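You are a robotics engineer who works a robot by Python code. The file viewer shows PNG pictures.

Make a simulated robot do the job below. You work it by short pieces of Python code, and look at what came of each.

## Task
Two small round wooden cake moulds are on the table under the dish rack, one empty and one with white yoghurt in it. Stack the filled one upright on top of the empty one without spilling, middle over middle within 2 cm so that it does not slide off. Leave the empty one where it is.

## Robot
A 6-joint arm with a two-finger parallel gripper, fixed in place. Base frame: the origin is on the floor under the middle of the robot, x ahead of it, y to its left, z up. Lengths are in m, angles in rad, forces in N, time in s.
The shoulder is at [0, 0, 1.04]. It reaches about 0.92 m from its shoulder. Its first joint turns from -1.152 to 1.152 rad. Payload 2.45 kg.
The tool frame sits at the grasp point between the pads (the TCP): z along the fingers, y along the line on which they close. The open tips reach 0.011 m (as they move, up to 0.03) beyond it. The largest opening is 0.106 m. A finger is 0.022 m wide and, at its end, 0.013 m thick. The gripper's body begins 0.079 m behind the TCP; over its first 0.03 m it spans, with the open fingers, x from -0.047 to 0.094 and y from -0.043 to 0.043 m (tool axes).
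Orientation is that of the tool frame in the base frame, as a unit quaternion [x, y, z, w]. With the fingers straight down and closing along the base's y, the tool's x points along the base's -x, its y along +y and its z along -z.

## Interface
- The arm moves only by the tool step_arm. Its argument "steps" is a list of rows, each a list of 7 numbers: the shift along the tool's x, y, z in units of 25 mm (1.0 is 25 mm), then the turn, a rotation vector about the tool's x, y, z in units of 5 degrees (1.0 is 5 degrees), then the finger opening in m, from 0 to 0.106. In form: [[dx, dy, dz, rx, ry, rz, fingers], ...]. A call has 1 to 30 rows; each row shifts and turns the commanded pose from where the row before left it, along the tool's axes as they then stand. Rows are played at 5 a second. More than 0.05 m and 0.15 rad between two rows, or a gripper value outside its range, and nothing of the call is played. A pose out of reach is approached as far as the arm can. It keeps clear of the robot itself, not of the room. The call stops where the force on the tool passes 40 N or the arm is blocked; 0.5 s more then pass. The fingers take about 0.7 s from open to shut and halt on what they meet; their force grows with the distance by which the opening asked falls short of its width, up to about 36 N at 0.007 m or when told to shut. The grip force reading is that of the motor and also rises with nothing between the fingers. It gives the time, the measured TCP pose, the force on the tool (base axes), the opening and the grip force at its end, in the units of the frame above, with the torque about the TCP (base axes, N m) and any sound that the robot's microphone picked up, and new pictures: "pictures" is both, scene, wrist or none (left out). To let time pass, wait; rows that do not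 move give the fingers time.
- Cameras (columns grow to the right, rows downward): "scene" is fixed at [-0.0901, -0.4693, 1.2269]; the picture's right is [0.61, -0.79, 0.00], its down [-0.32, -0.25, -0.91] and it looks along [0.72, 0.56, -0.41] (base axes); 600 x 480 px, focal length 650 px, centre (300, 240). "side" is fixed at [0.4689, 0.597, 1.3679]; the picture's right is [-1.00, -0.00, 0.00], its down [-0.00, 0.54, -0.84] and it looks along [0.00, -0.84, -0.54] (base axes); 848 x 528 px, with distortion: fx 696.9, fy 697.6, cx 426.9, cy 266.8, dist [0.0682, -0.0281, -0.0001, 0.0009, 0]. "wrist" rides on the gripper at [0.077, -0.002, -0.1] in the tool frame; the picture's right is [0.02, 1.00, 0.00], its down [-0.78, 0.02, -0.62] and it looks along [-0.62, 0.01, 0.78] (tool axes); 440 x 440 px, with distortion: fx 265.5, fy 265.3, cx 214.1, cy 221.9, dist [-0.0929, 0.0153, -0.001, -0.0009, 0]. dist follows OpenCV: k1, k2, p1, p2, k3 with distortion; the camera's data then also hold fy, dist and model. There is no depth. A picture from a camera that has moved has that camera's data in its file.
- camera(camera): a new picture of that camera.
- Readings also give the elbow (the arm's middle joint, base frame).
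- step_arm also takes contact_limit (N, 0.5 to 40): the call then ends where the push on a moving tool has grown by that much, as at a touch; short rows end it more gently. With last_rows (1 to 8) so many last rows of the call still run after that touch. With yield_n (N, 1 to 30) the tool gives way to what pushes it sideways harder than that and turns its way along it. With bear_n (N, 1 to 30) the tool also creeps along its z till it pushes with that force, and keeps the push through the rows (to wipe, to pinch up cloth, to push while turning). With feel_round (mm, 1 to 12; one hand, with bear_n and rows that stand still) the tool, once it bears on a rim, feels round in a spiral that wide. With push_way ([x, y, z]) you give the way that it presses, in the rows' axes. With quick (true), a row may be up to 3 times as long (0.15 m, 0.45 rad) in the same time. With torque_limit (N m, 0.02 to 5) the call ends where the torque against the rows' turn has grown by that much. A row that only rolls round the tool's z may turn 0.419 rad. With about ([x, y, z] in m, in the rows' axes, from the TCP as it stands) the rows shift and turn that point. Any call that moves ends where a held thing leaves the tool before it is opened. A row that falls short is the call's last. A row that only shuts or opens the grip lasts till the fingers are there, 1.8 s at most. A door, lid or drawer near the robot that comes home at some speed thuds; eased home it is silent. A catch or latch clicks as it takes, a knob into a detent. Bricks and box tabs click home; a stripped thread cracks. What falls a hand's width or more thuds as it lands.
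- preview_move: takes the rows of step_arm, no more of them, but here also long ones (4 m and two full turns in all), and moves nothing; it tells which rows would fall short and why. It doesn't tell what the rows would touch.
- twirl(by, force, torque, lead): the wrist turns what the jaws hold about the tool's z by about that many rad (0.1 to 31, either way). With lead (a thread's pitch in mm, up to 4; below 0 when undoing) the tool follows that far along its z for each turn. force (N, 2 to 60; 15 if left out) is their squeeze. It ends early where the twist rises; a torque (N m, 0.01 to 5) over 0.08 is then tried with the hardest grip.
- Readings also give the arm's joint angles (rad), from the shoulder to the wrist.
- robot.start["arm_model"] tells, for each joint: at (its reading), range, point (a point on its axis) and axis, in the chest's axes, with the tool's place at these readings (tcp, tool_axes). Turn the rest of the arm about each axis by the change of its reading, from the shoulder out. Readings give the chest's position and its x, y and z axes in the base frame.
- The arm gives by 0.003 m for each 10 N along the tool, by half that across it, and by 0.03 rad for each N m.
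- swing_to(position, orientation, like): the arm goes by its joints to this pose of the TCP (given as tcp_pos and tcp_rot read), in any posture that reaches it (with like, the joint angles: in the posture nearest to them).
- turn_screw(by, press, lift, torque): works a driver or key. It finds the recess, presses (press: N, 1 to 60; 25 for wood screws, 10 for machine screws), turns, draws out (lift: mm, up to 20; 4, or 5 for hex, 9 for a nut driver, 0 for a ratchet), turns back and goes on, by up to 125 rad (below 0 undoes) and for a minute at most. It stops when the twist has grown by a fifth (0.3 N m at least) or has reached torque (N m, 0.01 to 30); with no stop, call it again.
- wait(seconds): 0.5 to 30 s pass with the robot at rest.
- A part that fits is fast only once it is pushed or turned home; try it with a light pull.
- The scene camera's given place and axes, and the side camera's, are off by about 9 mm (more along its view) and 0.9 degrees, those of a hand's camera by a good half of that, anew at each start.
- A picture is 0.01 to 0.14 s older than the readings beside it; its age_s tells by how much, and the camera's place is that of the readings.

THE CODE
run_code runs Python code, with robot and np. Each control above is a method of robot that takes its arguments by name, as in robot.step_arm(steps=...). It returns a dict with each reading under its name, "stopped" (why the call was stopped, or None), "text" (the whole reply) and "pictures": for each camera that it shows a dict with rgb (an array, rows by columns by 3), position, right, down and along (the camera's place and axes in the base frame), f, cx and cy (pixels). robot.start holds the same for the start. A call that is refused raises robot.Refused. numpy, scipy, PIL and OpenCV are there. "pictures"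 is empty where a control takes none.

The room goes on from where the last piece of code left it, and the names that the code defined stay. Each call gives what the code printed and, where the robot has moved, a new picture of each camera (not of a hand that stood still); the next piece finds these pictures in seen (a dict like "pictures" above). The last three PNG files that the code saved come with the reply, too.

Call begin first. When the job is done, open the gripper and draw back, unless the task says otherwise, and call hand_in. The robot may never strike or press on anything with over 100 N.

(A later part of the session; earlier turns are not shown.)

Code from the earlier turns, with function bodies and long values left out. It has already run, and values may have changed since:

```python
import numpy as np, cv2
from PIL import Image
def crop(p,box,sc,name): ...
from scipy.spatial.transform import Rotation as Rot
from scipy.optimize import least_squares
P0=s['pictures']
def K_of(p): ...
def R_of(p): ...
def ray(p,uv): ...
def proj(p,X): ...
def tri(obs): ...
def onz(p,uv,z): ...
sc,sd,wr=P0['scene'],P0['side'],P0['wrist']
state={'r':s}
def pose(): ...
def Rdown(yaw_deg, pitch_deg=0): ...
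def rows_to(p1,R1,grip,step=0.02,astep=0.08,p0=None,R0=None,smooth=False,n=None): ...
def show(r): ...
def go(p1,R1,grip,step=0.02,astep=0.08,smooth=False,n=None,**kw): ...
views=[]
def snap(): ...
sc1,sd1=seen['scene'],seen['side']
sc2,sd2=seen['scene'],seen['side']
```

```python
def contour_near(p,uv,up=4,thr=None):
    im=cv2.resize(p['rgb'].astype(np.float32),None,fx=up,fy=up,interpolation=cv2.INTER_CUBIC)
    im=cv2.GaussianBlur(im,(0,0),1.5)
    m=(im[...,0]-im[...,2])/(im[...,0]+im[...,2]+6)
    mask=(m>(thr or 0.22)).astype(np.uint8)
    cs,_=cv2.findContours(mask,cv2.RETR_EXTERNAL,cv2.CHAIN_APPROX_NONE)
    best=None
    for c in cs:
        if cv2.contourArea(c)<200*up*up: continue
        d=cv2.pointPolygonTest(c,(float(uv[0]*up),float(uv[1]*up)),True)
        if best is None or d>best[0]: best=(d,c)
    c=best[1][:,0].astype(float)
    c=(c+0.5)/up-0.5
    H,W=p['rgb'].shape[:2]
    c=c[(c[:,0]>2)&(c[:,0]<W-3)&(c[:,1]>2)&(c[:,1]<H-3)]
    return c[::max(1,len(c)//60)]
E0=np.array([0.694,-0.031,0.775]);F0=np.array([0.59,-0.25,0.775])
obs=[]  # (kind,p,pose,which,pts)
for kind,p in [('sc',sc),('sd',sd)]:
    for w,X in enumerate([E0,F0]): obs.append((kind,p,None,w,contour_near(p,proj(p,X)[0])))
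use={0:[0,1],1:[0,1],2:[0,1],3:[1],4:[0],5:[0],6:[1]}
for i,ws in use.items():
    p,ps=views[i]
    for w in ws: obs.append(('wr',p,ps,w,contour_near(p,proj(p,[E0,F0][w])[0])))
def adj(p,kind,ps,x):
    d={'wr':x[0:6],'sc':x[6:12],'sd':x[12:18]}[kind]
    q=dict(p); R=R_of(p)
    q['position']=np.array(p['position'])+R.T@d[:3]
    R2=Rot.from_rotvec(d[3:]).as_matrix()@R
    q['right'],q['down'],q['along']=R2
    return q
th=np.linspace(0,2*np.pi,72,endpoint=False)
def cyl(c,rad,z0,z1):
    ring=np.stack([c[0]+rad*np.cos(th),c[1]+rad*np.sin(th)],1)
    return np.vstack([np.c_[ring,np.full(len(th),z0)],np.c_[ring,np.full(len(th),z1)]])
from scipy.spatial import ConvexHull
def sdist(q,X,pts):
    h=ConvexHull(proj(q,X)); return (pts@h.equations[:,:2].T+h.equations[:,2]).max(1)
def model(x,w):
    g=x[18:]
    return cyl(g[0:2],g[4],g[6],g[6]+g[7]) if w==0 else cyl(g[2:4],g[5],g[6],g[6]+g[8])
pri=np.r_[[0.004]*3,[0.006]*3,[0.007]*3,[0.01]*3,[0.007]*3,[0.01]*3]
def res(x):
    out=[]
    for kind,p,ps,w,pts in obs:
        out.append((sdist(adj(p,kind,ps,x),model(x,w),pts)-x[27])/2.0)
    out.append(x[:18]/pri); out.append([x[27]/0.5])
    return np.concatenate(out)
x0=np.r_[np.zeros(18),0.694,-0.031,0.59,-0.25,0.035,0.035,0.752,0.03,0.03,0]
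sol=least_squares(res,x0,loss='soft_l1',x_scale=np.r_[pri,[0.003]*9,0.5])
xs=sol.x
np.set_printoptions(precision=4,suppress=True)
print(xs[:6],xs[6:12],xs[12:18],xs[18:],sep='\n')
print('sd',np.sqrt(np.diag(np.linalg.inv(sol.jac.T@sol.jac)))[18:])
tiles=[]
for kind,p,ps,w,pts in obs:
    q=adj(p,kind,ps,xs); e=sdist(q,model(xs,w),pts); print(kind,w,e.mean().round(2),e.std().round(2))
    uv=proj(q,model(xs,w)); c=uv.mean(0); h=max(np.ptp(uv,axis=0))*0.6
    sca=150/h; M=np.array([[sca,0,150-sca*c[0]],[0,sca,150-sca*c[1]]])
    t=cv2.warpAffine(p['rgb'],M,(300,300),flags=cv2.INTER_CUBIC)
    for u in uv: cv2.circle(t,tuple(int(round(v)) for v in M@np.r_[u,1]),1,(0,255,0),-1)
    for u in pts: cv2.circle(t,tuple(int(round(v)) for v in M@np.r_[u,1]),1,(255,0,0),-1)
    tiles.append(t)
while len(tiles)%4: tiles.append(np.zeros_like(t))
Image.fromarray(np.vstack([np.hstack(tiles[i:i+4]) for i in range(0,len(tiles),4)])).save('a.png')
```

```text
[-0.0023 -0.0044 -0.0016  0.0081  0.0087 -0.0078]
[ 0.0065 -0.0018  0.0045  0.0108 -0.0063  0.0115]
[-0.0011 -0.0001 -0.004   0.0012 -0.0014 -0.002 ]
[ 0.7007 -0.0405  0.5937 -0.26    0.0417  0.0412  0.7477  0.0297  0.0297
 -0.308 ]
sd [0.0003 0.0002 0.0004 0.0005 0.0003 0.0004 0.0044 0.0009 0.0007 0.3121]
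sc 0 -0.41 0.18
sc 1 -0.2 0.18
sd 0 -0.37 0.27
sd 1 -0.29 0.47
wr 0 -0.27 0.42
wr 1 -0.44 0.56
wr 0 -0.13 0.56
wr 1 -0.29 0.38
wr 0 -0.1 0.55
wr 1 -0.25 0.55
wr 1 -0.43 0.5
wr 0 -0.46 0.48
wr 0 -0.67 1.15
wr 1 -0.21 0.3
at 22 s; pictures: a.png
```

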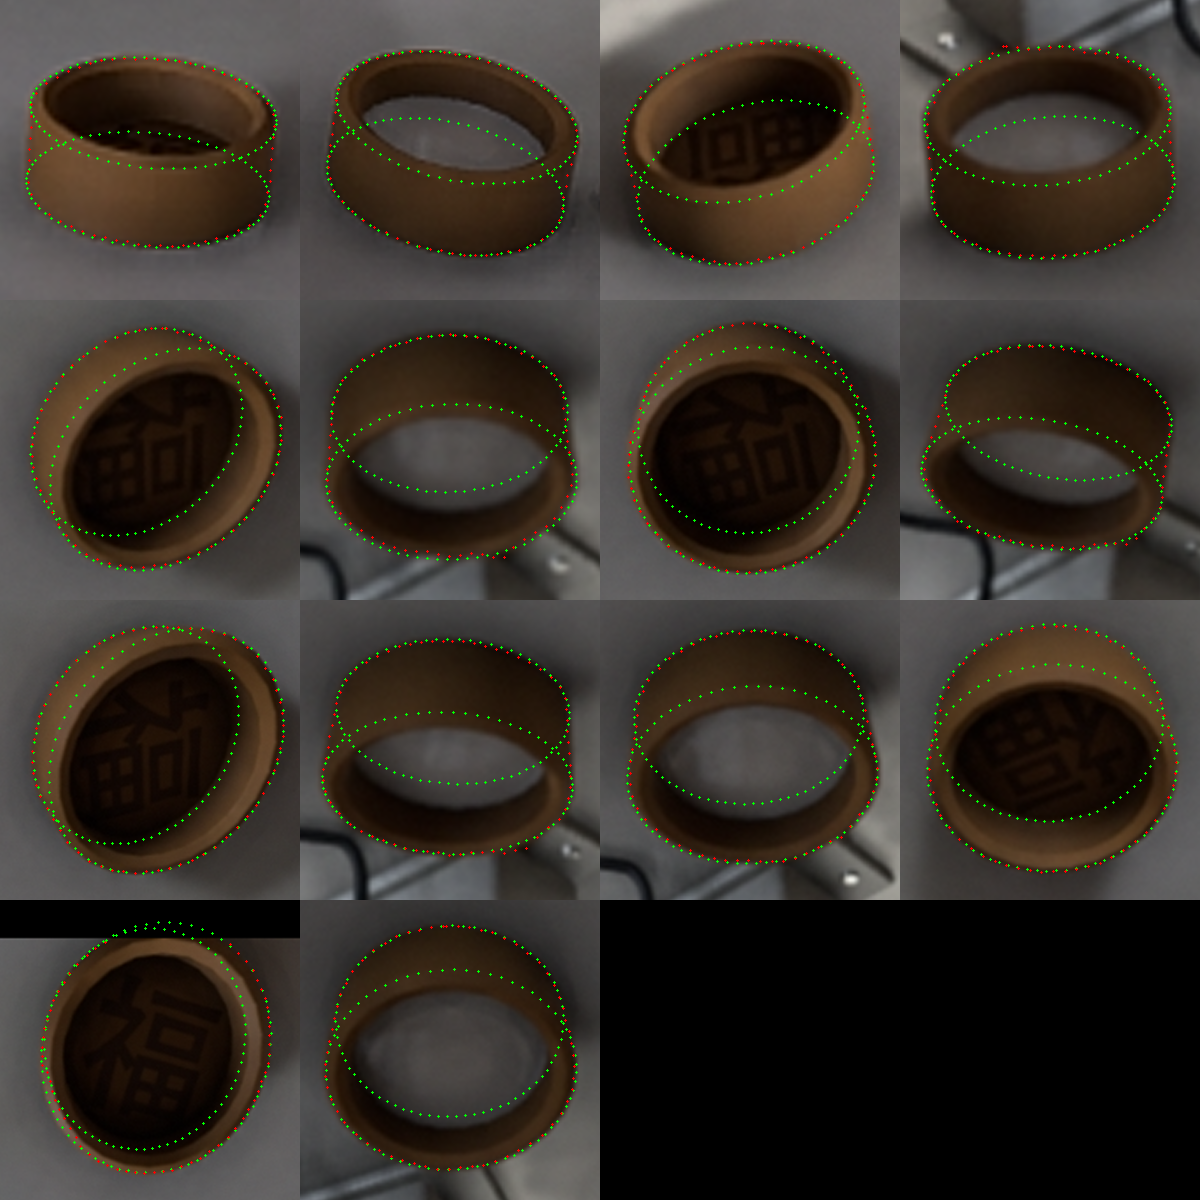

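```python
A=lambda p,k: adj(p,k,None,xs)
scA,sdA=A(sc,'sc'),A(sd,'sd')
def cropg(p,box,k,name,gain=1.4):
    im=cv2.resize(p['rgb'][box[1]:box[3],box[0]:box[2]],None,fx=k,fy=k,interpolation=cv2.INTER_CUBIC)
    im=np.clip(im*gain,0,255).astype(np.uint8)
    Image.fromarray(im).save(name)
cropg(views[6][0],(90,220,270,400),5,'a.png')
cropg(sd,(300,170,420,300),7,'b.png')
cropg(seen['scene'],(360,40,600,420),3,'c.png')
sc6,sd6=seen['scene'],seen['side']
```

```text
at 22 s; pictures: a.png, b.png, c.png
```

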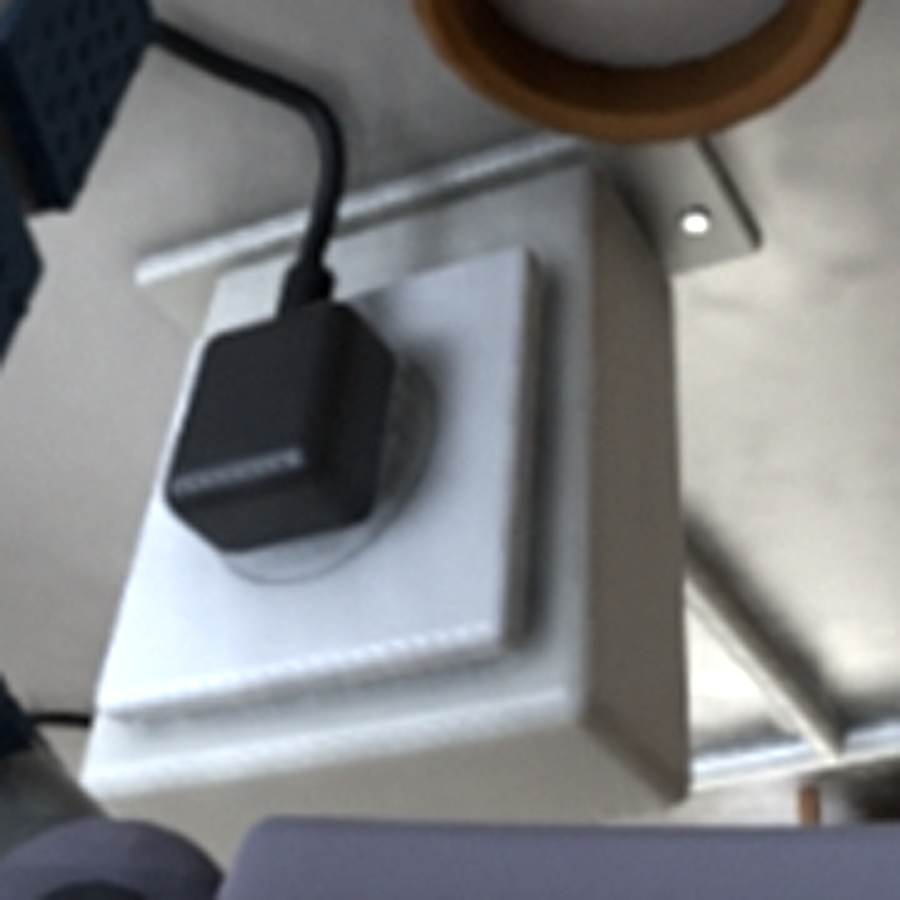

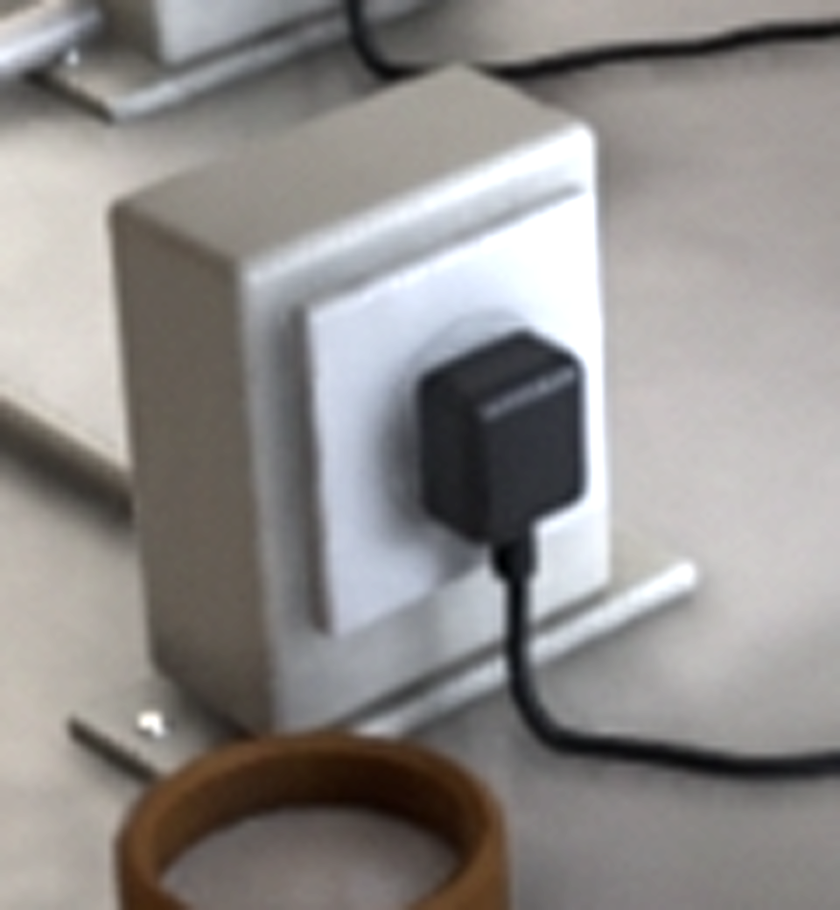

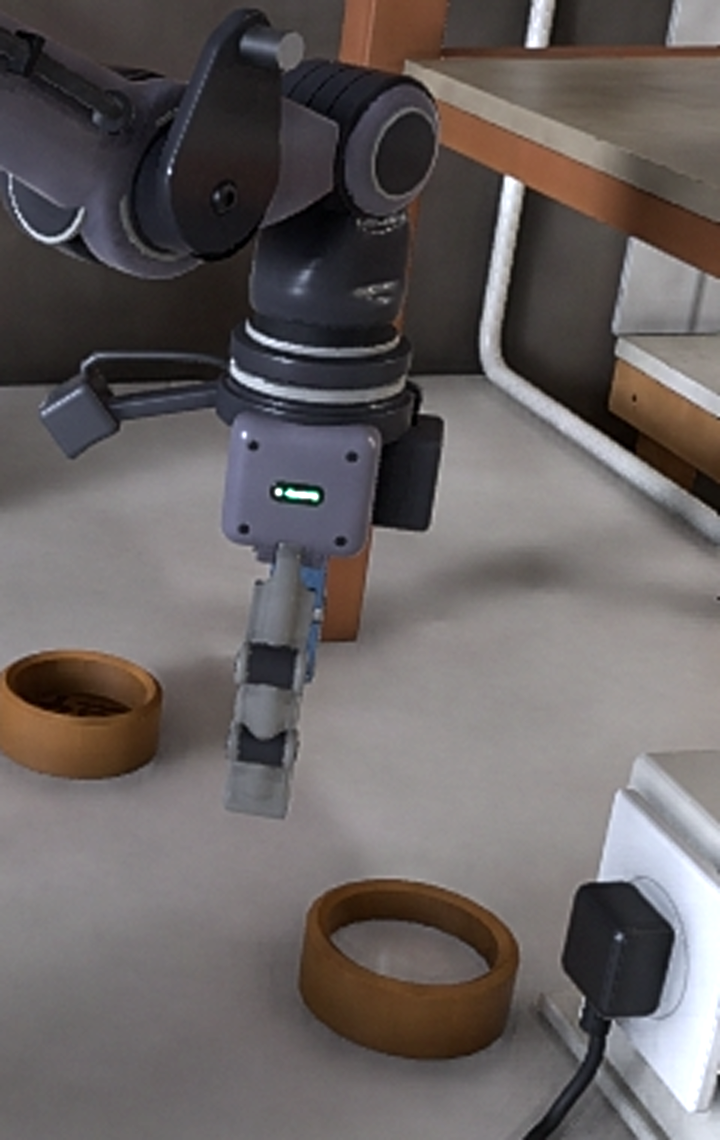

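```python
w6=A(views[6][0],'wr')
W=lambda u,v:(w6,(90+u/5-0.4,220+v/5-0.4))
S=lambda u,v:(sdA,(300+u/7-0.43,170+v/7-0.43))
C=lambda u,v:(scA,(360+u/3-0.33,40+v/3-0.33))
print('box top corner',tri([W(578,715),S(243,268),C(636,757)]))
print('plate top corner',tri([W(503,635),S(312,318),C(617,793)]))
print('plug top corner',tri([W(300,460),S(483,413)]))
print('box far corner',tri([W(85,790),S(592,128)]))
print('base plate',tri([W(760,243),S(70,722)]),tri([W(138,272),S(697,572)]))
a=tri([(scA,(495,60)),(sdA,(32,147))]);print('shelf top corner',a)
b=tri([(scA,(494,81)),(sdA,(40,172))]);print('shelf bottom corner',b)
for uv in [(40,172),(200,129),(424,63)]: 
    X=onz(sdA,uv,b[0][2]);print(X,X[0]-X[1])
for uv in [(494,81),(600,132)]:
    X=onz(scA,uv,b[0][2]);print(X,X[0]-X[1])
print('wrist cap', tri([(scA,(495,90)),(sdA,(337,101))]))
```

```text
box top corner (array([ 0.6079, -0.3274,  0.8785]), [0.0005308995757974011, 0.0005586988858243591, 0.0010794357873123498])
plate top corner (array([ 0.5943, -0.3261,  0.868 ]), [0.00074002509527242, 0.00047707533350734347, 0.00027840312862452215])
plug top corner (array([ 0.5599, -0.3446,  0.8337]), [0.00015883858183442467, 0.0001588385818340437])
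box far corner (array([ 0.5377, -0.4022,  0.8754]), [0.00044611940337886154, 0.0004461194033789589])
base plate (array([ 0.6587, -0.3431,  0.7525]), [0.00033067188237641097, 0.0003306718823762278]) (array([ 0.5168, -0.4099,  0.7518]), [0.0005525448001430558, 0.0005525448001429974])
shelf top corner (array([ 0.8846, -0.0961,  1.0723]), [0.00043162737595096005, 0.00043162737595105107])
shelf bottom corner (array([ 0.8864, -0.0984,  1.042 ]), [0.0010644469556631232, 0.0010644469556633793])
[ 0.888  -0.1008  1.042 ] 0.9888142790400146
[ 0.7514 -0.2276  1.042 ] 0.9789431484793566
[ 0.4735 -0.5056  1.042 ] 0.979171663941867
[ 0.881  -0.1001  1.042 ] 0.9811583691489012
[ 0.6759 -0.307   1.042 ] 0.9828346715689219
wrist cap (array([ 0.5787, -0.2173,  1.0866]), [0.004501375461276232, 0.00450137546127623])
at 22 s; pictures: none, as the robot has not moved
```

```python
r=go([0.58,-0.15,0.80],Rdown(-90),0.082); 
r=robot.wait(seconds=0.5); state['r']=r; show(r)
p=snap()
sc7=robot.camera(camera='scene')['pictures']['scene']; sd7=robot.camera(camera='side')['pictures']['side']
T,Rt=pose()
def marks(p,kind,box,k,name,pts,gain=1.3):
    q=A(p,kind)
    im=cv2.resize(p['rgb'][box[1]:box[3],box[0]:box[2]],None,fx=k,fy=k,interpolation=cv2.INTER_CUBIC)
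    im=np.clip(im*gain,0,255).astype(np.uint8)
    for X,col in pts:
        for u in proj(q,X):
            cv2.circle(im,(int(round((u[0]-box[0]+0.5)*k-0.5)),int(round((u[1]-box[1]+0.5)*k-0.5))),2,col,-1)
    Image.fromarray(im).save(name)
pts=[(np.array([T+Rt.apply([sx*0.011,sy*0.041,dz]) for sx in(-1,1) for sy in (-1,1)]),col) for dz,col in [(0,(255,0,0)),(0.01,(0,255,0)),(0.02,(255,255,0))]]
marks(sc7,'sc',(360,240,480,370),7,'a.png',pts)
marks(sd7,'sd',(280,250,410,370),7,'b.png',pts)
marks(p,'wr',(70,130,370,330),3,'c.png',pts)
```

```text
{'time_s': 23.7, 'tcp_pos': [0.5794, -0.1499, 0.7984], 'tcp_rot': [0.708, 0.707, -0.001, -0.001], 'contact_force': [-0.4, 0.3, -0.3], 'moment': [0.0, -0.04, 0.0], 'finger_gap': 0.082, 'grasp_force': 0.1, 'joint angles': [0.253, 1.038, 0.0, 2.217, -0.002, 1.571, 1.319], 'stopped': None}
{'time_s': 24.2, 'tcp_pos': [0.5795, -0.1499, 0.7986], 'tcp_rot': [0.708, 0.707, -0.001, -0.001], 'contact_force': [0.4, -0.3, -0.7], 'moment': [-0.03, 0.03, 0.04], 'finger_gap': 0.082, 'grasp_force': 0.0, 'joint angles': [0.253, 1.038, 0.0, 2.217, -0.003, 1.571, 1.319], 'stopped': None}
at 24 s; pictures: scene, wrist, side, a.png, b.png, c.png
```

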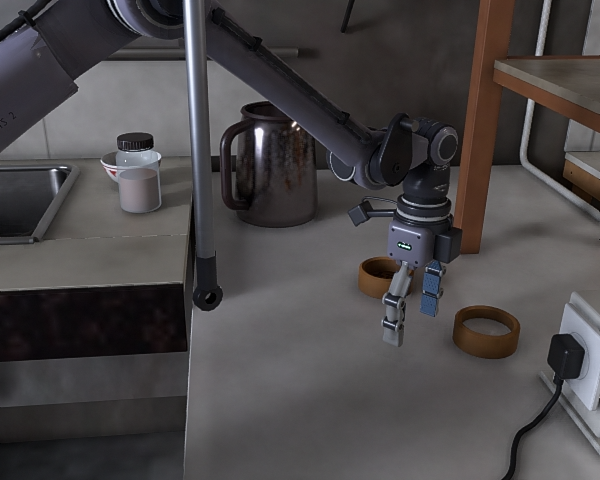

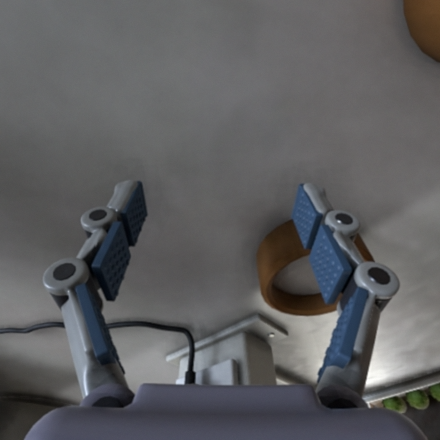

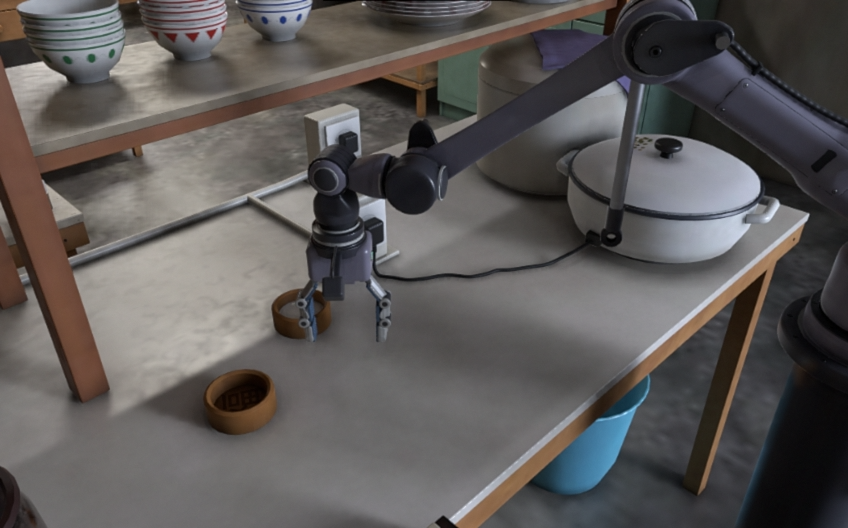

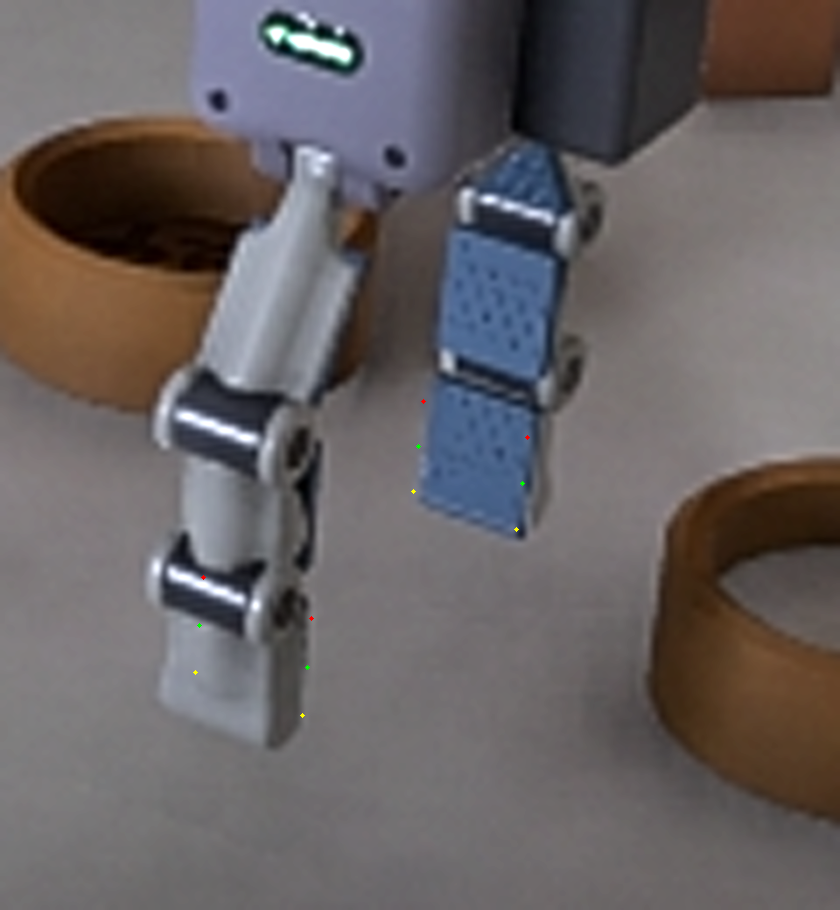

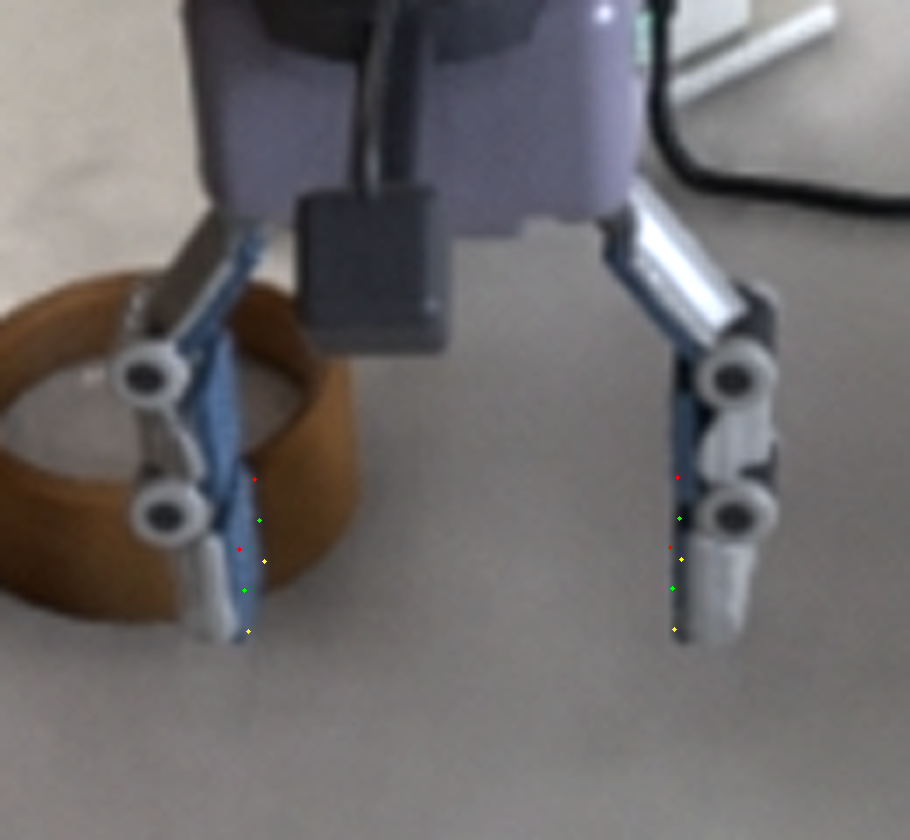

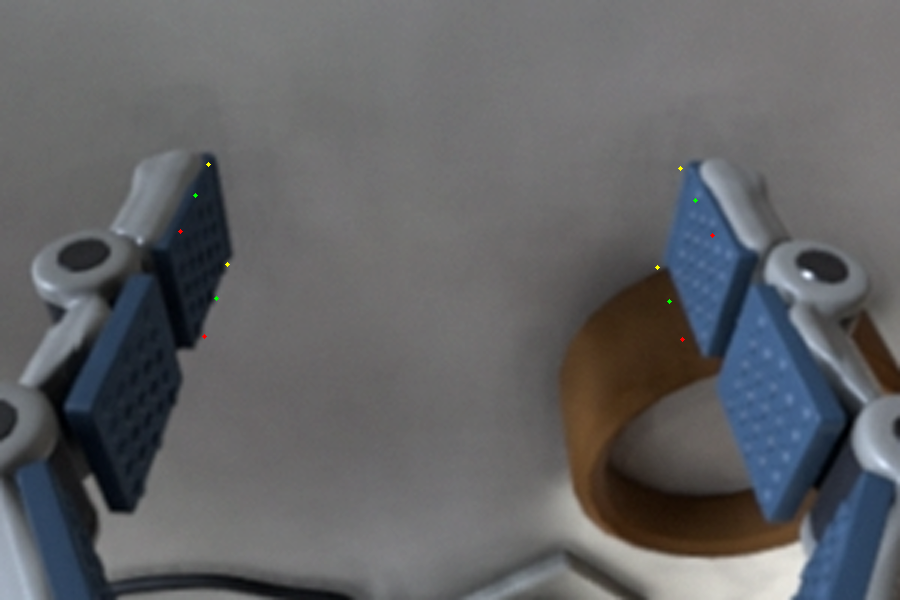

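```python
print(state['r']['text'])
def fit_one(obsl,c0,z0=None,rad=None,h=None,freez=False):
    z0=xs[24] if z0 is None else z0; rad=rad or xs[23]; h=h or xs[26]
    def rs(c):
        zz=c[2] if freez else z0
        return np.concatenate([sdist(q,cyl(c[:2],rad,zz,zz+h),pts)-xs[27] for q,pts in obsl])
    so=least_squares(rs,np.r_[c0[:2],z0] if freez else np.array(c0[:2],float),loss='cauchy',x_scale=0.002)
    return so.x, float(np.median(np.abs(so.fun)))
g=onz(scA,(487,332),0.763); print('guess',g)
print('now (scene)',fit_one([(scA,contour_near(sc7,(487,332)))],g))
r=go([0.58,-0.15,0.87],Rdown(-90),0.106,smooth=True); print(r['text'])
r=robot.wait(seconds=2); state['r']=r; print(r['text'])
def look(cF,cE=None,cams=('scene','side','wrist'),zF=0.763):
    out={}
    for cam,kind in [('scene','sc'),('side','sd'),('wrist','wr')]:
        if cam not in cams: continue
        p=robot.camera(camera=cam)['pictures'][cam]; q=A(p,kind); out[cam]=p
        for nm,c,z in [('F',cF,zF),('E',cE,0.763)]:
            if c is None: continue
            try:
                uv=proj(q,np.r_[c[:2],z])[0]
                print(cam,nm,fit_one([(q,contour_near(p,uv))],c))
            except Exception as e: print(cam,nm,'fail',e)
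    return out
o=look(g,xs[18:20])
```

```text
time_s: 24.2
tcp_pos: [0.5795, -0.1499, 0.7986]
tcp_rot: [0.708, 0.707, -0.001, -0.001]
contact_force: [0.4, -0.3, -0.7]
mean force: [-0.26, 0.02, -0.26]
moment: [-0.03, 0.03, 0.04]
finger_gap: 0.082
grasp_force: 0.0
joint angles: [0.253, 1.038, 0.0, 2.217, -0.003, 1.571, 1.319]
elbow: [0.2594, -0.0672, 1.1971]
chest position: [-0.0002, -0.0002, 1.0398]
chest axes: [[1.0, 0.0, 0.0], [0.0, 1.0, 0.0], [0.0, 0.0, 1.0]]
guess [ 0.6505 -0.2256  0.763 ]
now (scene) (array([ 0.6523, -0.2227]), 0.1194636562135053)
{'time_s': 25.6, 'tcp_pos': [0.5789, -0.1504, 0.8709], 'tcp_rot': [0.708, 0.707, -0.001, -0.001], 'contact_force': [-0.1, -0.4, 0.4], 'moment': [0.01, -0.02, 0.02], 'finger_gap': 0.1059, 'grasp_force': 0.0, 'joint angles': [0.251, 0.904, 0.0, 2.063, -0.003, 1.571, 1.321], 'stopped': None}
time_s: 25.6
tcp_pos: [0.5789, -0.1504, 0.8709]
tcp_rot: [0.708, 0.707, -0.001, -0.001]
contact_force: [-0.1, -0.4, 0.4]
moment: [0.01, -0.02, 0.02]
finger_gap: 0.1059
grasp_force: 0.0
joint angles: [0.251, 0.904, 0.0, 2.063, -0.003, 1.571, 1.321]
elbow: [0.2379, -0.0611, 1.234]
joints allow a turn about the tool's z of: [1.571, -4.189]
chest position: [-0.0002, -0.0002, 1.0398]
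chest axes: [[1.0, 0.0, 0.0], [0.0, 1.0, 0.0], [0.0, 0.0, 1.0]]
time_s: 27.6
tcp_pos: [0.5789, -0.1504, 0.8706]
tcp_rot: [0.708, 0.707, -0.001, -0.001]
contact_force: [0.3, 0.8, -0.5]
mean force: [0.05, -0.15, 0.24]
moment: [0.0, 0.0, 0.01]
finger_gap: 0.1059
grasp_force: 0.1
joint angles: [0.253, 0.904, 0.0, 2.065, -0.003, 1.571, 1.321]
elbow: [0.2379, -0.0611, 1.234]
chest position: [-0.0002, -0.0002, 1.0398]
chest axes: [[1.0, 0.0, 0.0], [0.0, 1.0, 0.0], [0.0, 0.0, 1.0]]
scene F (array([ 0.6524, -0.2225]), 0.14643497979658726)
scene E (array([ 0.7005, -0.0406]), 0.3661436593853217)
side F (array([ 0.6525, -0.222 ]), 0.15902331984728668)
side E (array([ 0.7007, -0.0404]), 0.30943709441198386)
wrist F (array([ 0.653 , -0.2206]), 0.3805085692900513)
wrist E (array([ 0.7014, -0.0397]), 0.39555137914324334)
at 28 s; pictures: scene, wrist, side
```

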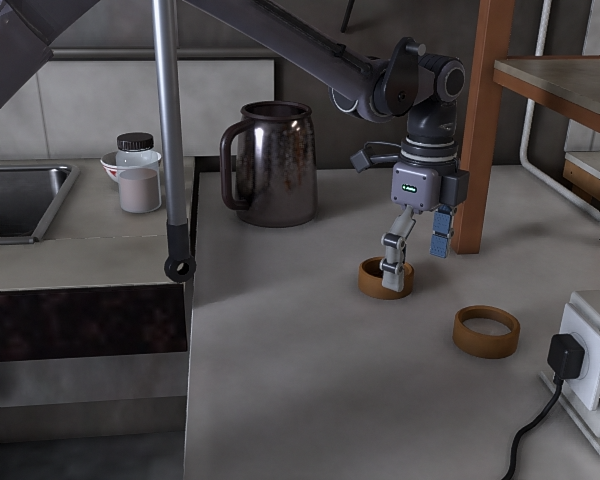

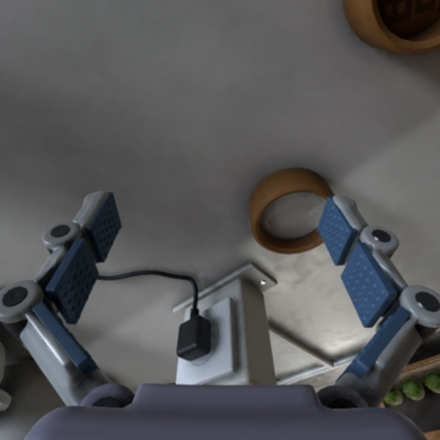

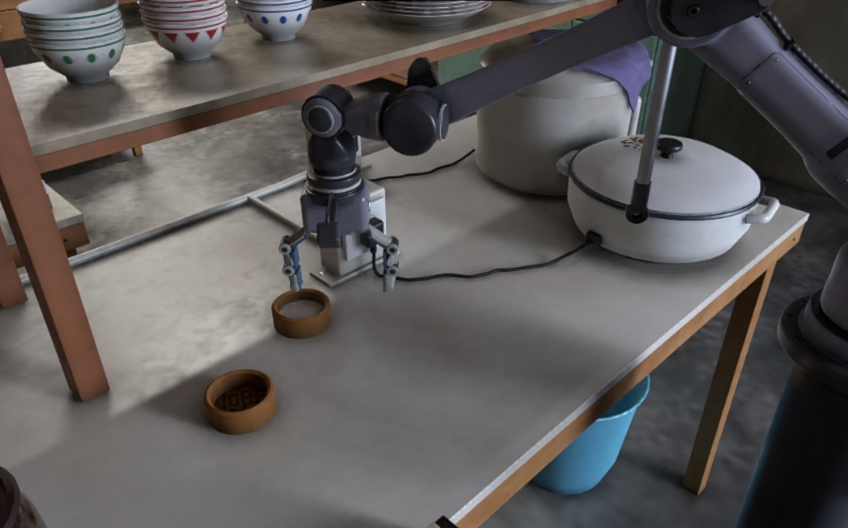

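```python
F=np.array([0.6526,-0.2219]);E=np.array([0.7007,-0.0404])
r=go([0.63,-0.17,0.815],Rdown(-90),0.106,smooth=True)
r=go([F[0],F[1],0.812],Rdown(-90),0.106,smooth=True,step=0.01,contact_limit=5)
o=look(F,E)
```

```text
{'time_s': 29.3, 'tcp_pos': [0.6315, -0.1698, 0.815], 'tcp_rot': [0.708, 0.707, -0.001, -0.001], 'contact_force': [-0.2, 0.6, 0.0], 'moment': [0.02, 0.0, 0.01], 'finger_gap': 0.1059, 'grasp_force': 0.1, 'joint angles': [0.262, 1.189, 0.0, 1.981, -0.002, 1.573, 1.311], 'stopped': None}
{'time_s': 32.1, 'tcp_pos': [0.6521, -0.2207, 0.8133], 'tcp_rot': [0.708, 0.707, -0.001, -0.001], 'contact_force': [0.1, 0.7, -1.2], 'moment': [0.0, 0.03, -0.02], 'finger_gap': 0.1059, 'grasp_force': 0.0, 'joint angles': [0.326, 1.389, 0.0, 1.77, -0.002, 1.571, 1.246], 'stopped': None}
scene F (array([ 0.6522, -0.2227]), 0.2914815453994982)
scene E (array([ 0.7008, -0.0404]), 0.21475622296299768)
side F (array([ 0.6525, -0.2221]), 0.17645232022980728)
side E (array([ 0.7007, -0.0403]), 0.30320628617504675)
wrist F (array([ 0.6535, -0.2208]), 0.2791182951216563)
wrist E (array([ 0.6535, -0.2208]), 0.27911831367317397)
at 32 s; pictures: scene, wrist, side
```

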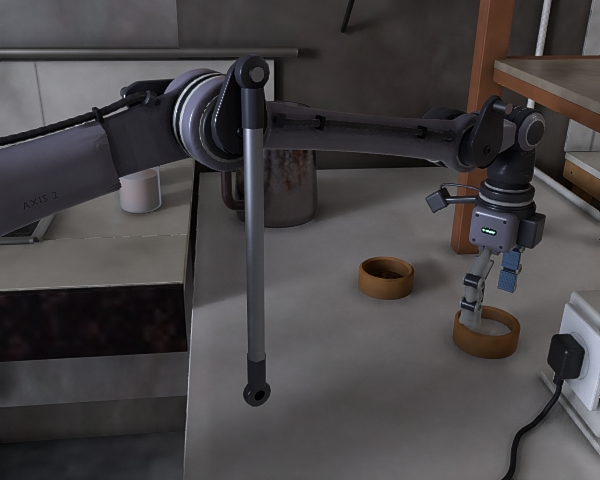

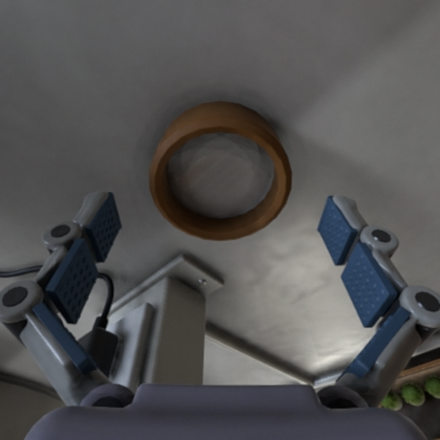

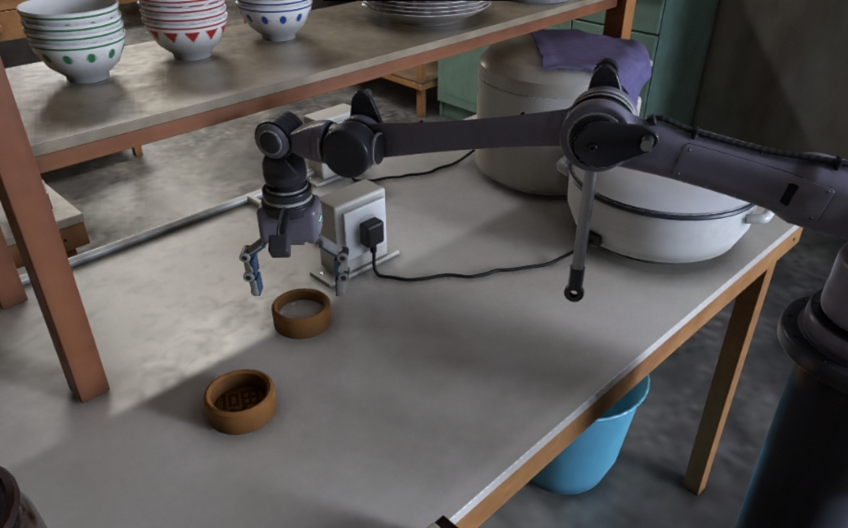

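```python
r=go([0.6526,-0.2215,0.775],Rdown(-90),0.106,smooth=True,step=0.006,contact_limit=4)
r=robot.wait(seconds=0.5); state['r']=r; print(r['text']); F0mean=r.get('mean force')
o=look(F,None)
```

```text
{'time_s': 34.5, 'tcp_pos': [0.6528, -0.2216, 0.7752], 'tcp_rot': [0.707, 0.707, 0.001, 0.004], 'contact_force': [-0.3, -0.7, -0.4], 'moment': [0.0, 0.04, 0.02], 'finger_gap': 0.1059, 'grasp_force': 0.0, 'joint angles': [0.326, 1.457, 0.0, 1.831, -0.002, 1.564, 1.246], 'stopped': None}
time_s: 35.0
tcp_pos: [0.6527, -0.2218, 0.7753]
tcp_rot: [0.707, 0.707, 0.001, 0.004]
contact_force: [0.6, -0.5, -0.6]
mean force: [-0.06, -0.37, 0.14]
moment: [-0.01, 0.01, 0.0]
finger_gap: 0.1059
grasp_force: 0.1
joint angles: [0.326, 1.457, 0.0, 1.831, -0.002, 1.564, 1.246]
elbow: [0.2954, -0.0997, 1.0766]
chest position: [-0.0002, -0.0002, 1.0398]
chest axes: [[1.0, 0.0, 0.0], [0.0, 1.0, 0.0], [0.0, 0.0, 1.0]]
scene F (array([ 0.6526, -0.2228]), 0.3035776385242307)
side F (array([ 0.6526, -0.2219]), 0.22504271933895204)
wrist F (array([ 0.6523, -0.2221]), 0.9003880034493285)
at 35 s; pictures: scene, wrist, side
```

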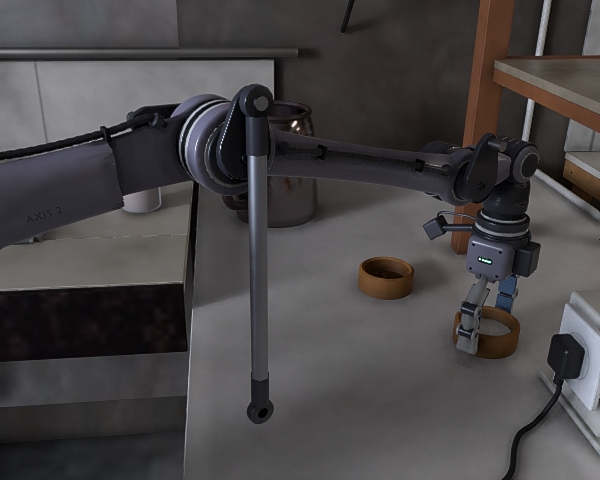

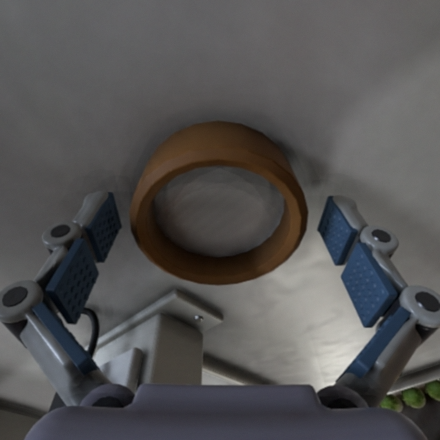

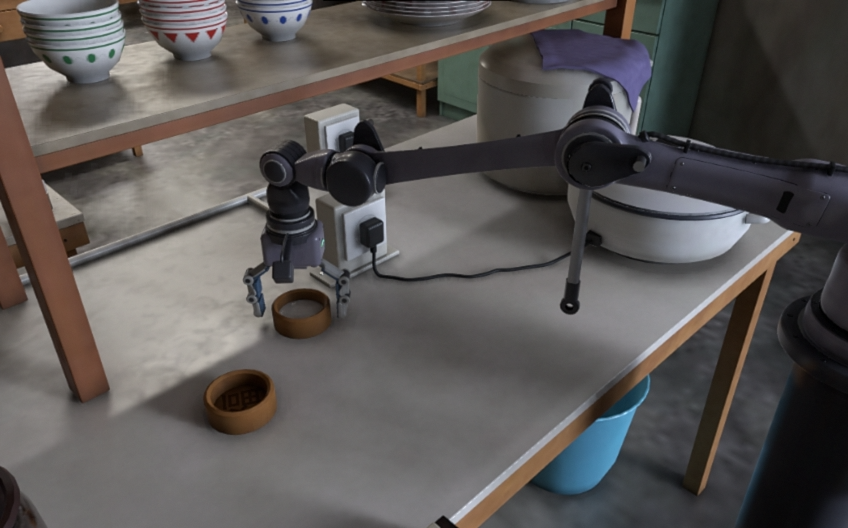

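```python
r=robot.step_arm(steps=[[0,0,0,0,0,0,g] for g in (0.098,0.092,0.088,0.0845,0.081,0.0775,0.0775,0.0775)]); state['r']=r; print(r['text'])
```

```text
time_s: 36.9
tcp_pos: [0.6527, -0.2218, 0.775]
tcp_rot: [0.707, 0.707, 0.001, 0.004]
contact_force: [0.3, 0.4, 1.3]
mean force: [0.08, 0.03, 0.09]
moment: [0.04, -0.03, 0.0]
finger_gap: 0.0833
grasp_force: 22.9
joint angles: [0.326, 1.459, 0.0, 1.831, -0.002, 1.564, 1.246]
elbow: [0.2954, -0.0997, 1.0766]
joints allow a turn about the tool's z of: [1.745, -4.189]
chest position: [-0.0002, -0.0002, 1.0398]
chest axes: [[1.0, 0.0, 0.0], [0.0, 1.0, 0.0], [0.0, 0.0, 1.0]]
at 37 s; pictures: scene, wrist, side
```

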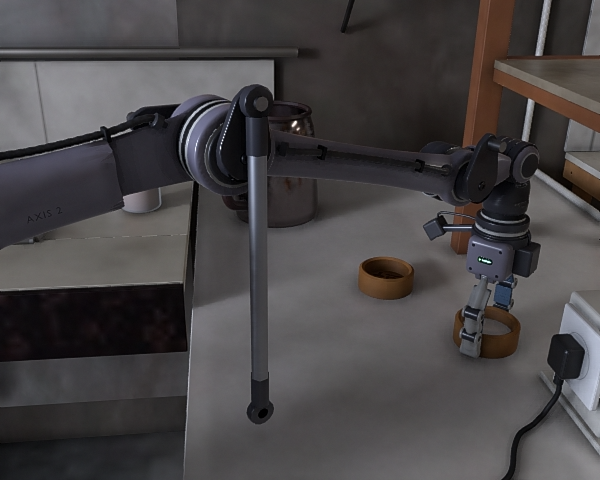

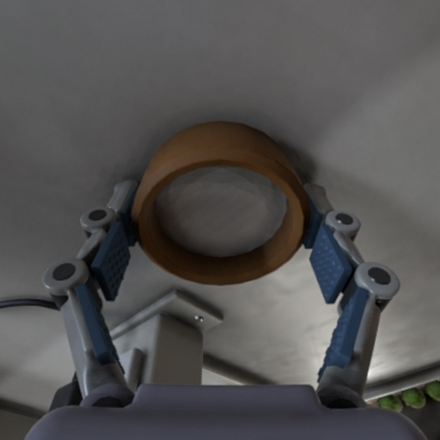

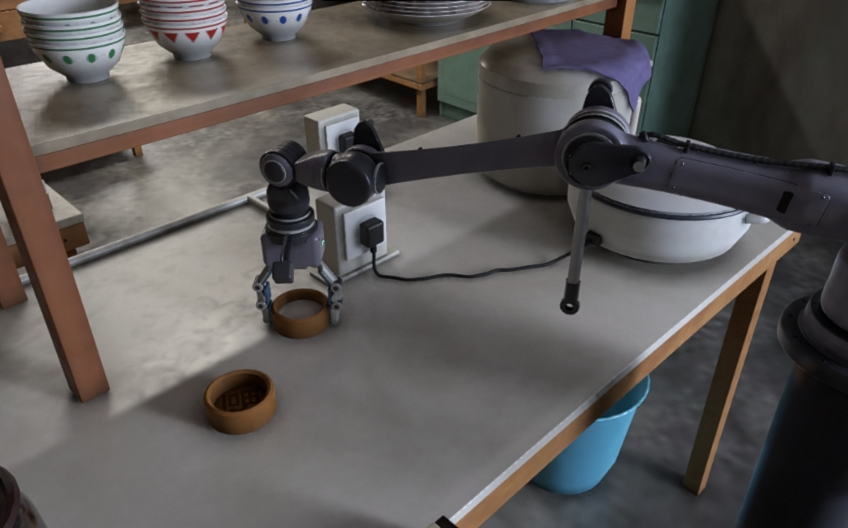

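```python
G=0.0775
wg=seen['wrist']; Tg,Rg=pose()
r=go([0.6526,-0.2215,0.795],Rdown(-90),G,smooth=True,n=10)
r=robot.wait(seconds=1); state['r']=r; print(r['text'])
wl=snap()
Image.fromarray(np.hstack([cv2.resize(x['rgb'][100:310,110:330],None,fx=2.5,fy=2.5,interpolation=cv2.INTER_CUBIC) for x in (wg,wl)])).save('a.png')
```

```text
{'time_s': 39.0, 'tcp_pos': [0.6533, -0.2222, 0.7929], 'tcp_rot': [0.708, 0.706, 0.001, -0.001], 'contact_force': [-0.2, -0.9, -1.6], 'moment': [0.0, 0.01, 0.04], 'finger_gap': 0.0833, 'grasp_force': 22.5, 'joint angles': [0.33, 1.431, 0.0, 1.794, 0.003, 1.571, 1.243], 'stopped': None}
time_s: 40.0
tcp_pos: [0.6533, -0.2222, 0.7926]
tcp_rot: [0.708, 0.706, 0.001, -0.001]
contact_force: [0.1, 0.2, -1.4]
mean force: [-0.02, -0.4, -0.98]
moment: [0.02, 0.01, 0.02]
finger_gap: 0.0833
grasp_force: 23.1
joint angles: [0.33, 1.431, 0.0, 1.796, 0.003, 1.571, 1.243]
elbow: [0.2931, -0.1005, 1.0834]
chest position: [-0.0002, -0.0002, 1.0398]
chest axes: [[1.0, 0.0, 0.0], [0.0, 1.0, 0.0], [0.0, 0.0, 1.0]]
at 40 s; pictures: scene, wrist, side, a.png
```

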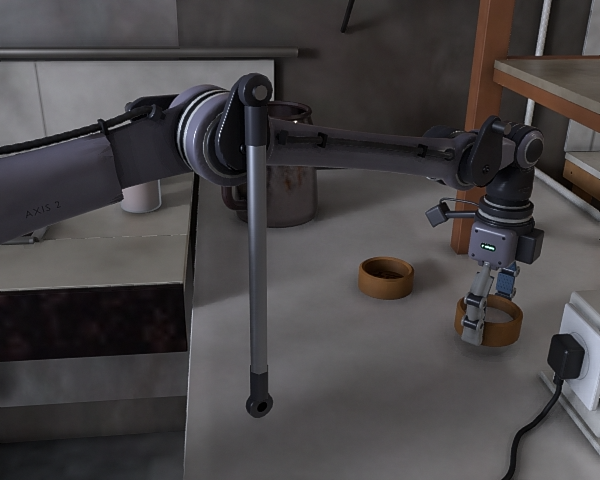

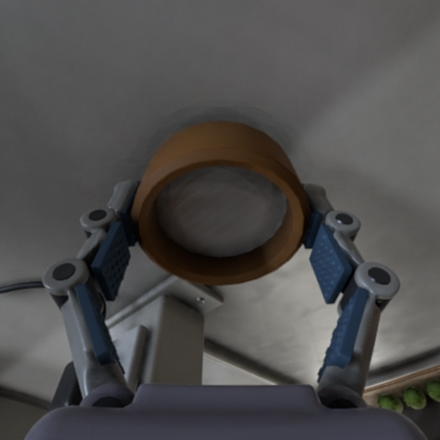

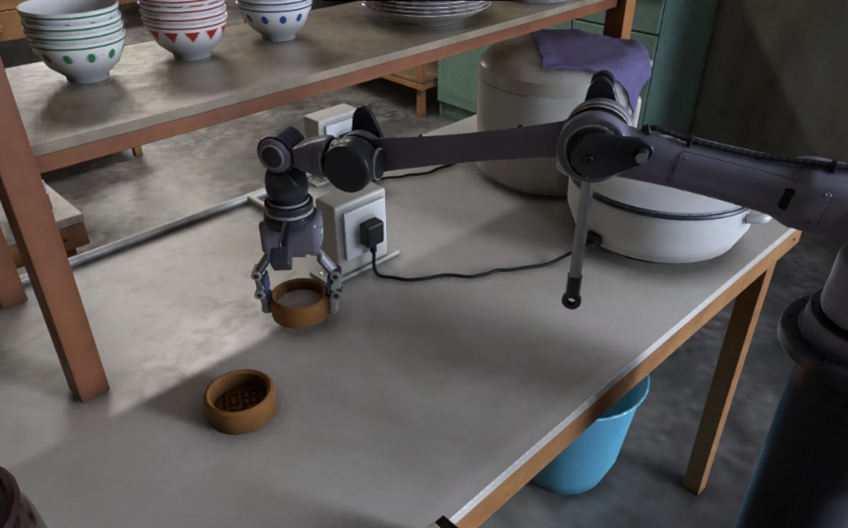

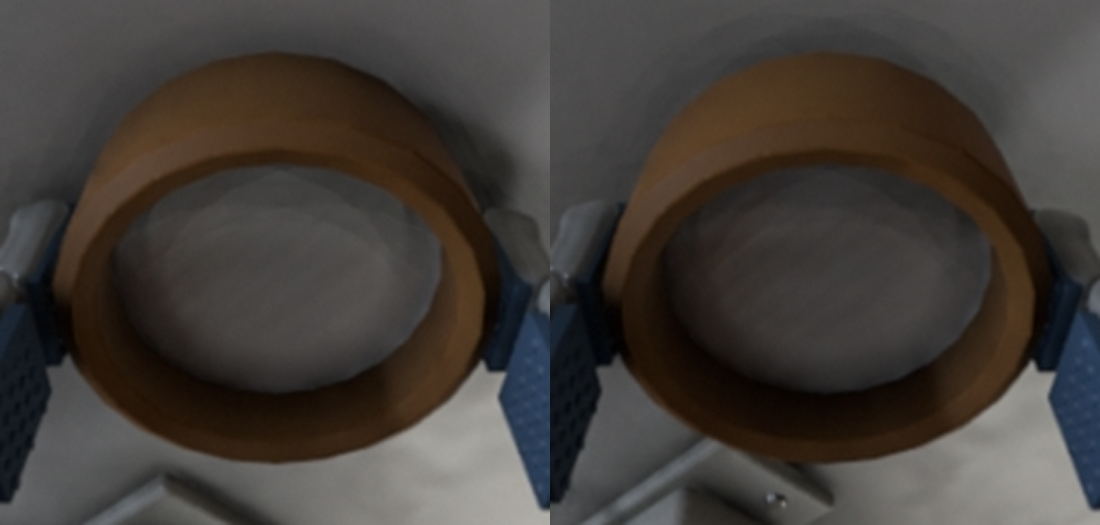

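```python
r=go([0.67,-0.14,0.83],Rdown(-90),G,smooth=True,n=18)
o=look(None,E)
```

```text
{'time_s': 43.8, 'tcp_pos': [0.6702, -0.1399, 0.8306], 'tcp_rot': [0.708, 0.706, 0.001, -0.001], 'contact_force': [1.3, 0.3, -0.8], 'moment': [-0.03, -0.02, -0.01], 'finger_gap': 0.0833, 'grasp_force': 22.9, 'joint angles': [0.208, 1.321, 0.0, 1.778, 0.003, 1.571, 1.365], 'stopped': None}
scene E (array([ 0.7008, -0.0403]), 0.2340541855207824)
side E (array([ 0.7007, -0.0405]), 0.3698648046494589)
wrist E (array([ 0.6998, -0.0415]), 0.5922084481972753)
at 44 s; pictures: scene, wrist, side
```

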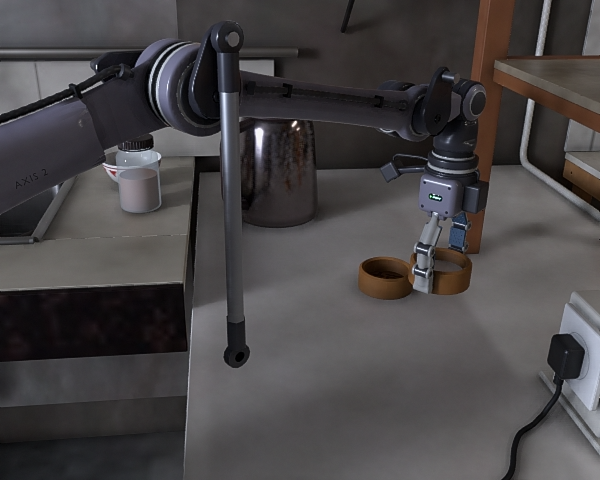

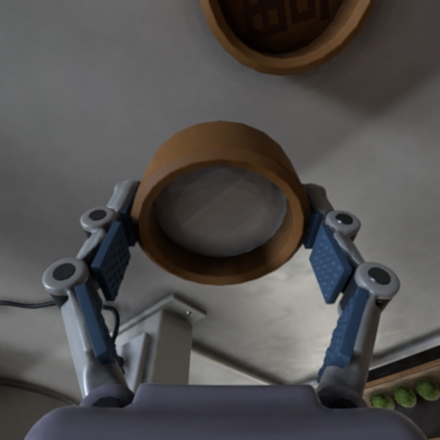

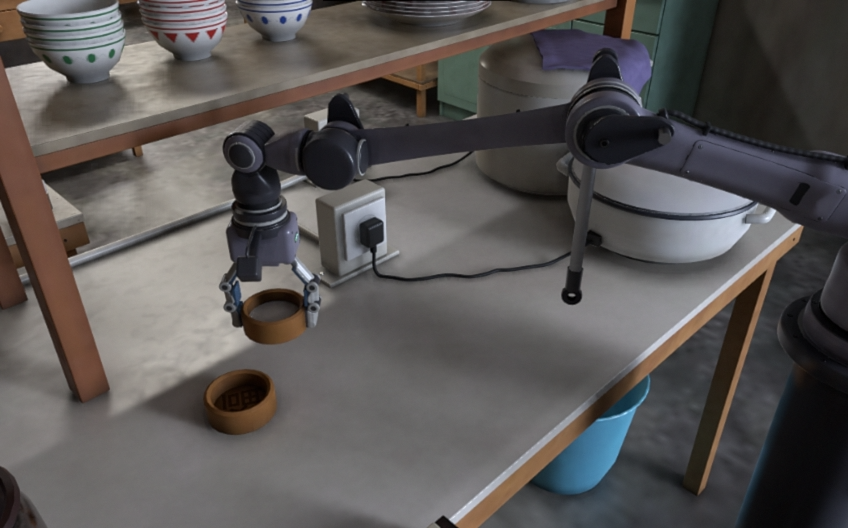

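```python
r=go([E[0],E[1],0.830],Rdown(-90),G,smooth=True,n=18)
r=go([E[0],E[1],0.820],Rdown(-90),G,smooth=True,n=6,contact_limit=3)
r=robot.wait(seconds=1); state['r']=r; print(r['text'])
def overlay(name):
    T,Rt=pose(); tiles=[]
    for cam,kind in [('scene','sc'),('side','sd'),('wrist','wr')]:
        p=robot.camera(camera=cam)['pictures'][cam]; q=A(p,kind)
        Xe=cyl(E,xs[22],xs[24],xs[24]+xs[25]); dz=T[2]-0.775
        Xf=cyl(E,xs[23],xs[24]+dz,xs[24]+dz+xs[26])
        uv=proj(q,np.vstack([Xe,Xf])); c=(uv.min(0)+uv.max(0))/2; h=max(np.ptp(uv,axis=0))*0.65
        sca=240/h; M=np.array([[sca,0,240-sca*c[0]],[0,sca,240-sca*c[1]]])
        t=np.clip(cv2.warpAffine(p['rgb'],M,(480,480),flags=cv2.INTER_CUBIC)*1.4,0,255).astype(np.uint8)
        t0=t.copy()
        for X,col in[(Xe,(0,255,0)),(Xf,(0,255,255))]:
            for u in proj(q,X): cv2.circle(t,tuple(int(round(v)) for v in M@np.r_[u,1]),1,col,-1)
        tiles.append(np.vstack([t0,t]))
    Image.fromarray(np.hstack(tiles)).save(name)
overlay('a.png')
```

```text
{'time_s': 47.9, 'tcp_pos': [0.6976, -0.0393, 0.8304], 'tcp_rot': [0.704, 0.71, 0.001, 0.004], 'contact_force': [-0.4, 0.5, -0.1], 'moment': [0.0, -0.01, 0.02], 'finger_gap': 0.0833, 'grasp_force': 22.7, 'joint angles': [0.056, 1.459, 0.0, 1.635, -0.003, 1.564, 1.508], 'stopped': None}
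{'time_s': 48.4, 'tcp_pos': [0.6976, -0.0397, 0.8304], 'tcp_rot': [0.704, 0.71, 0.001, 0.004], 'contact_force': [0.3, -0.2, -0.7], 'moment': [0.02, -0.01, 0.02], 'finger_gap': 0.0833, 'grasp_force': 23.5, 'joint angles': [0.056, 1.459, 0.0, 1.635, -0.003, 1.564, 1.508], 'stopped': None}
time_s: 49.4
tcp_pos: [0.6976, -0.0396, 0.8304]
tcp_rot: [0.704, 0.71, 0.001, 0.004]
contact_force: [0.2, 0.8, -1.5]
mean force: [0.03, 0.15, -0.62]
moment: [0.01, 0.0, 0.0]
finger_gap: 0.0833
grasp_force: 23.3
joint angles: [0.056, 1.459, 0.0, 1.635, -0.003, 1.564, 1.508]
elbow: [0.3091, -0.0134, 1.0735]
chest position: [-0.0002, -0.0002, 1.0398]
chest axes: [[1.0, 0.0, 0.0], [0.0, 1.0, 0.0], [0.0, 0.0, 1.0]]
at 49 s; pictures: scene, wrist, side, a.png
```

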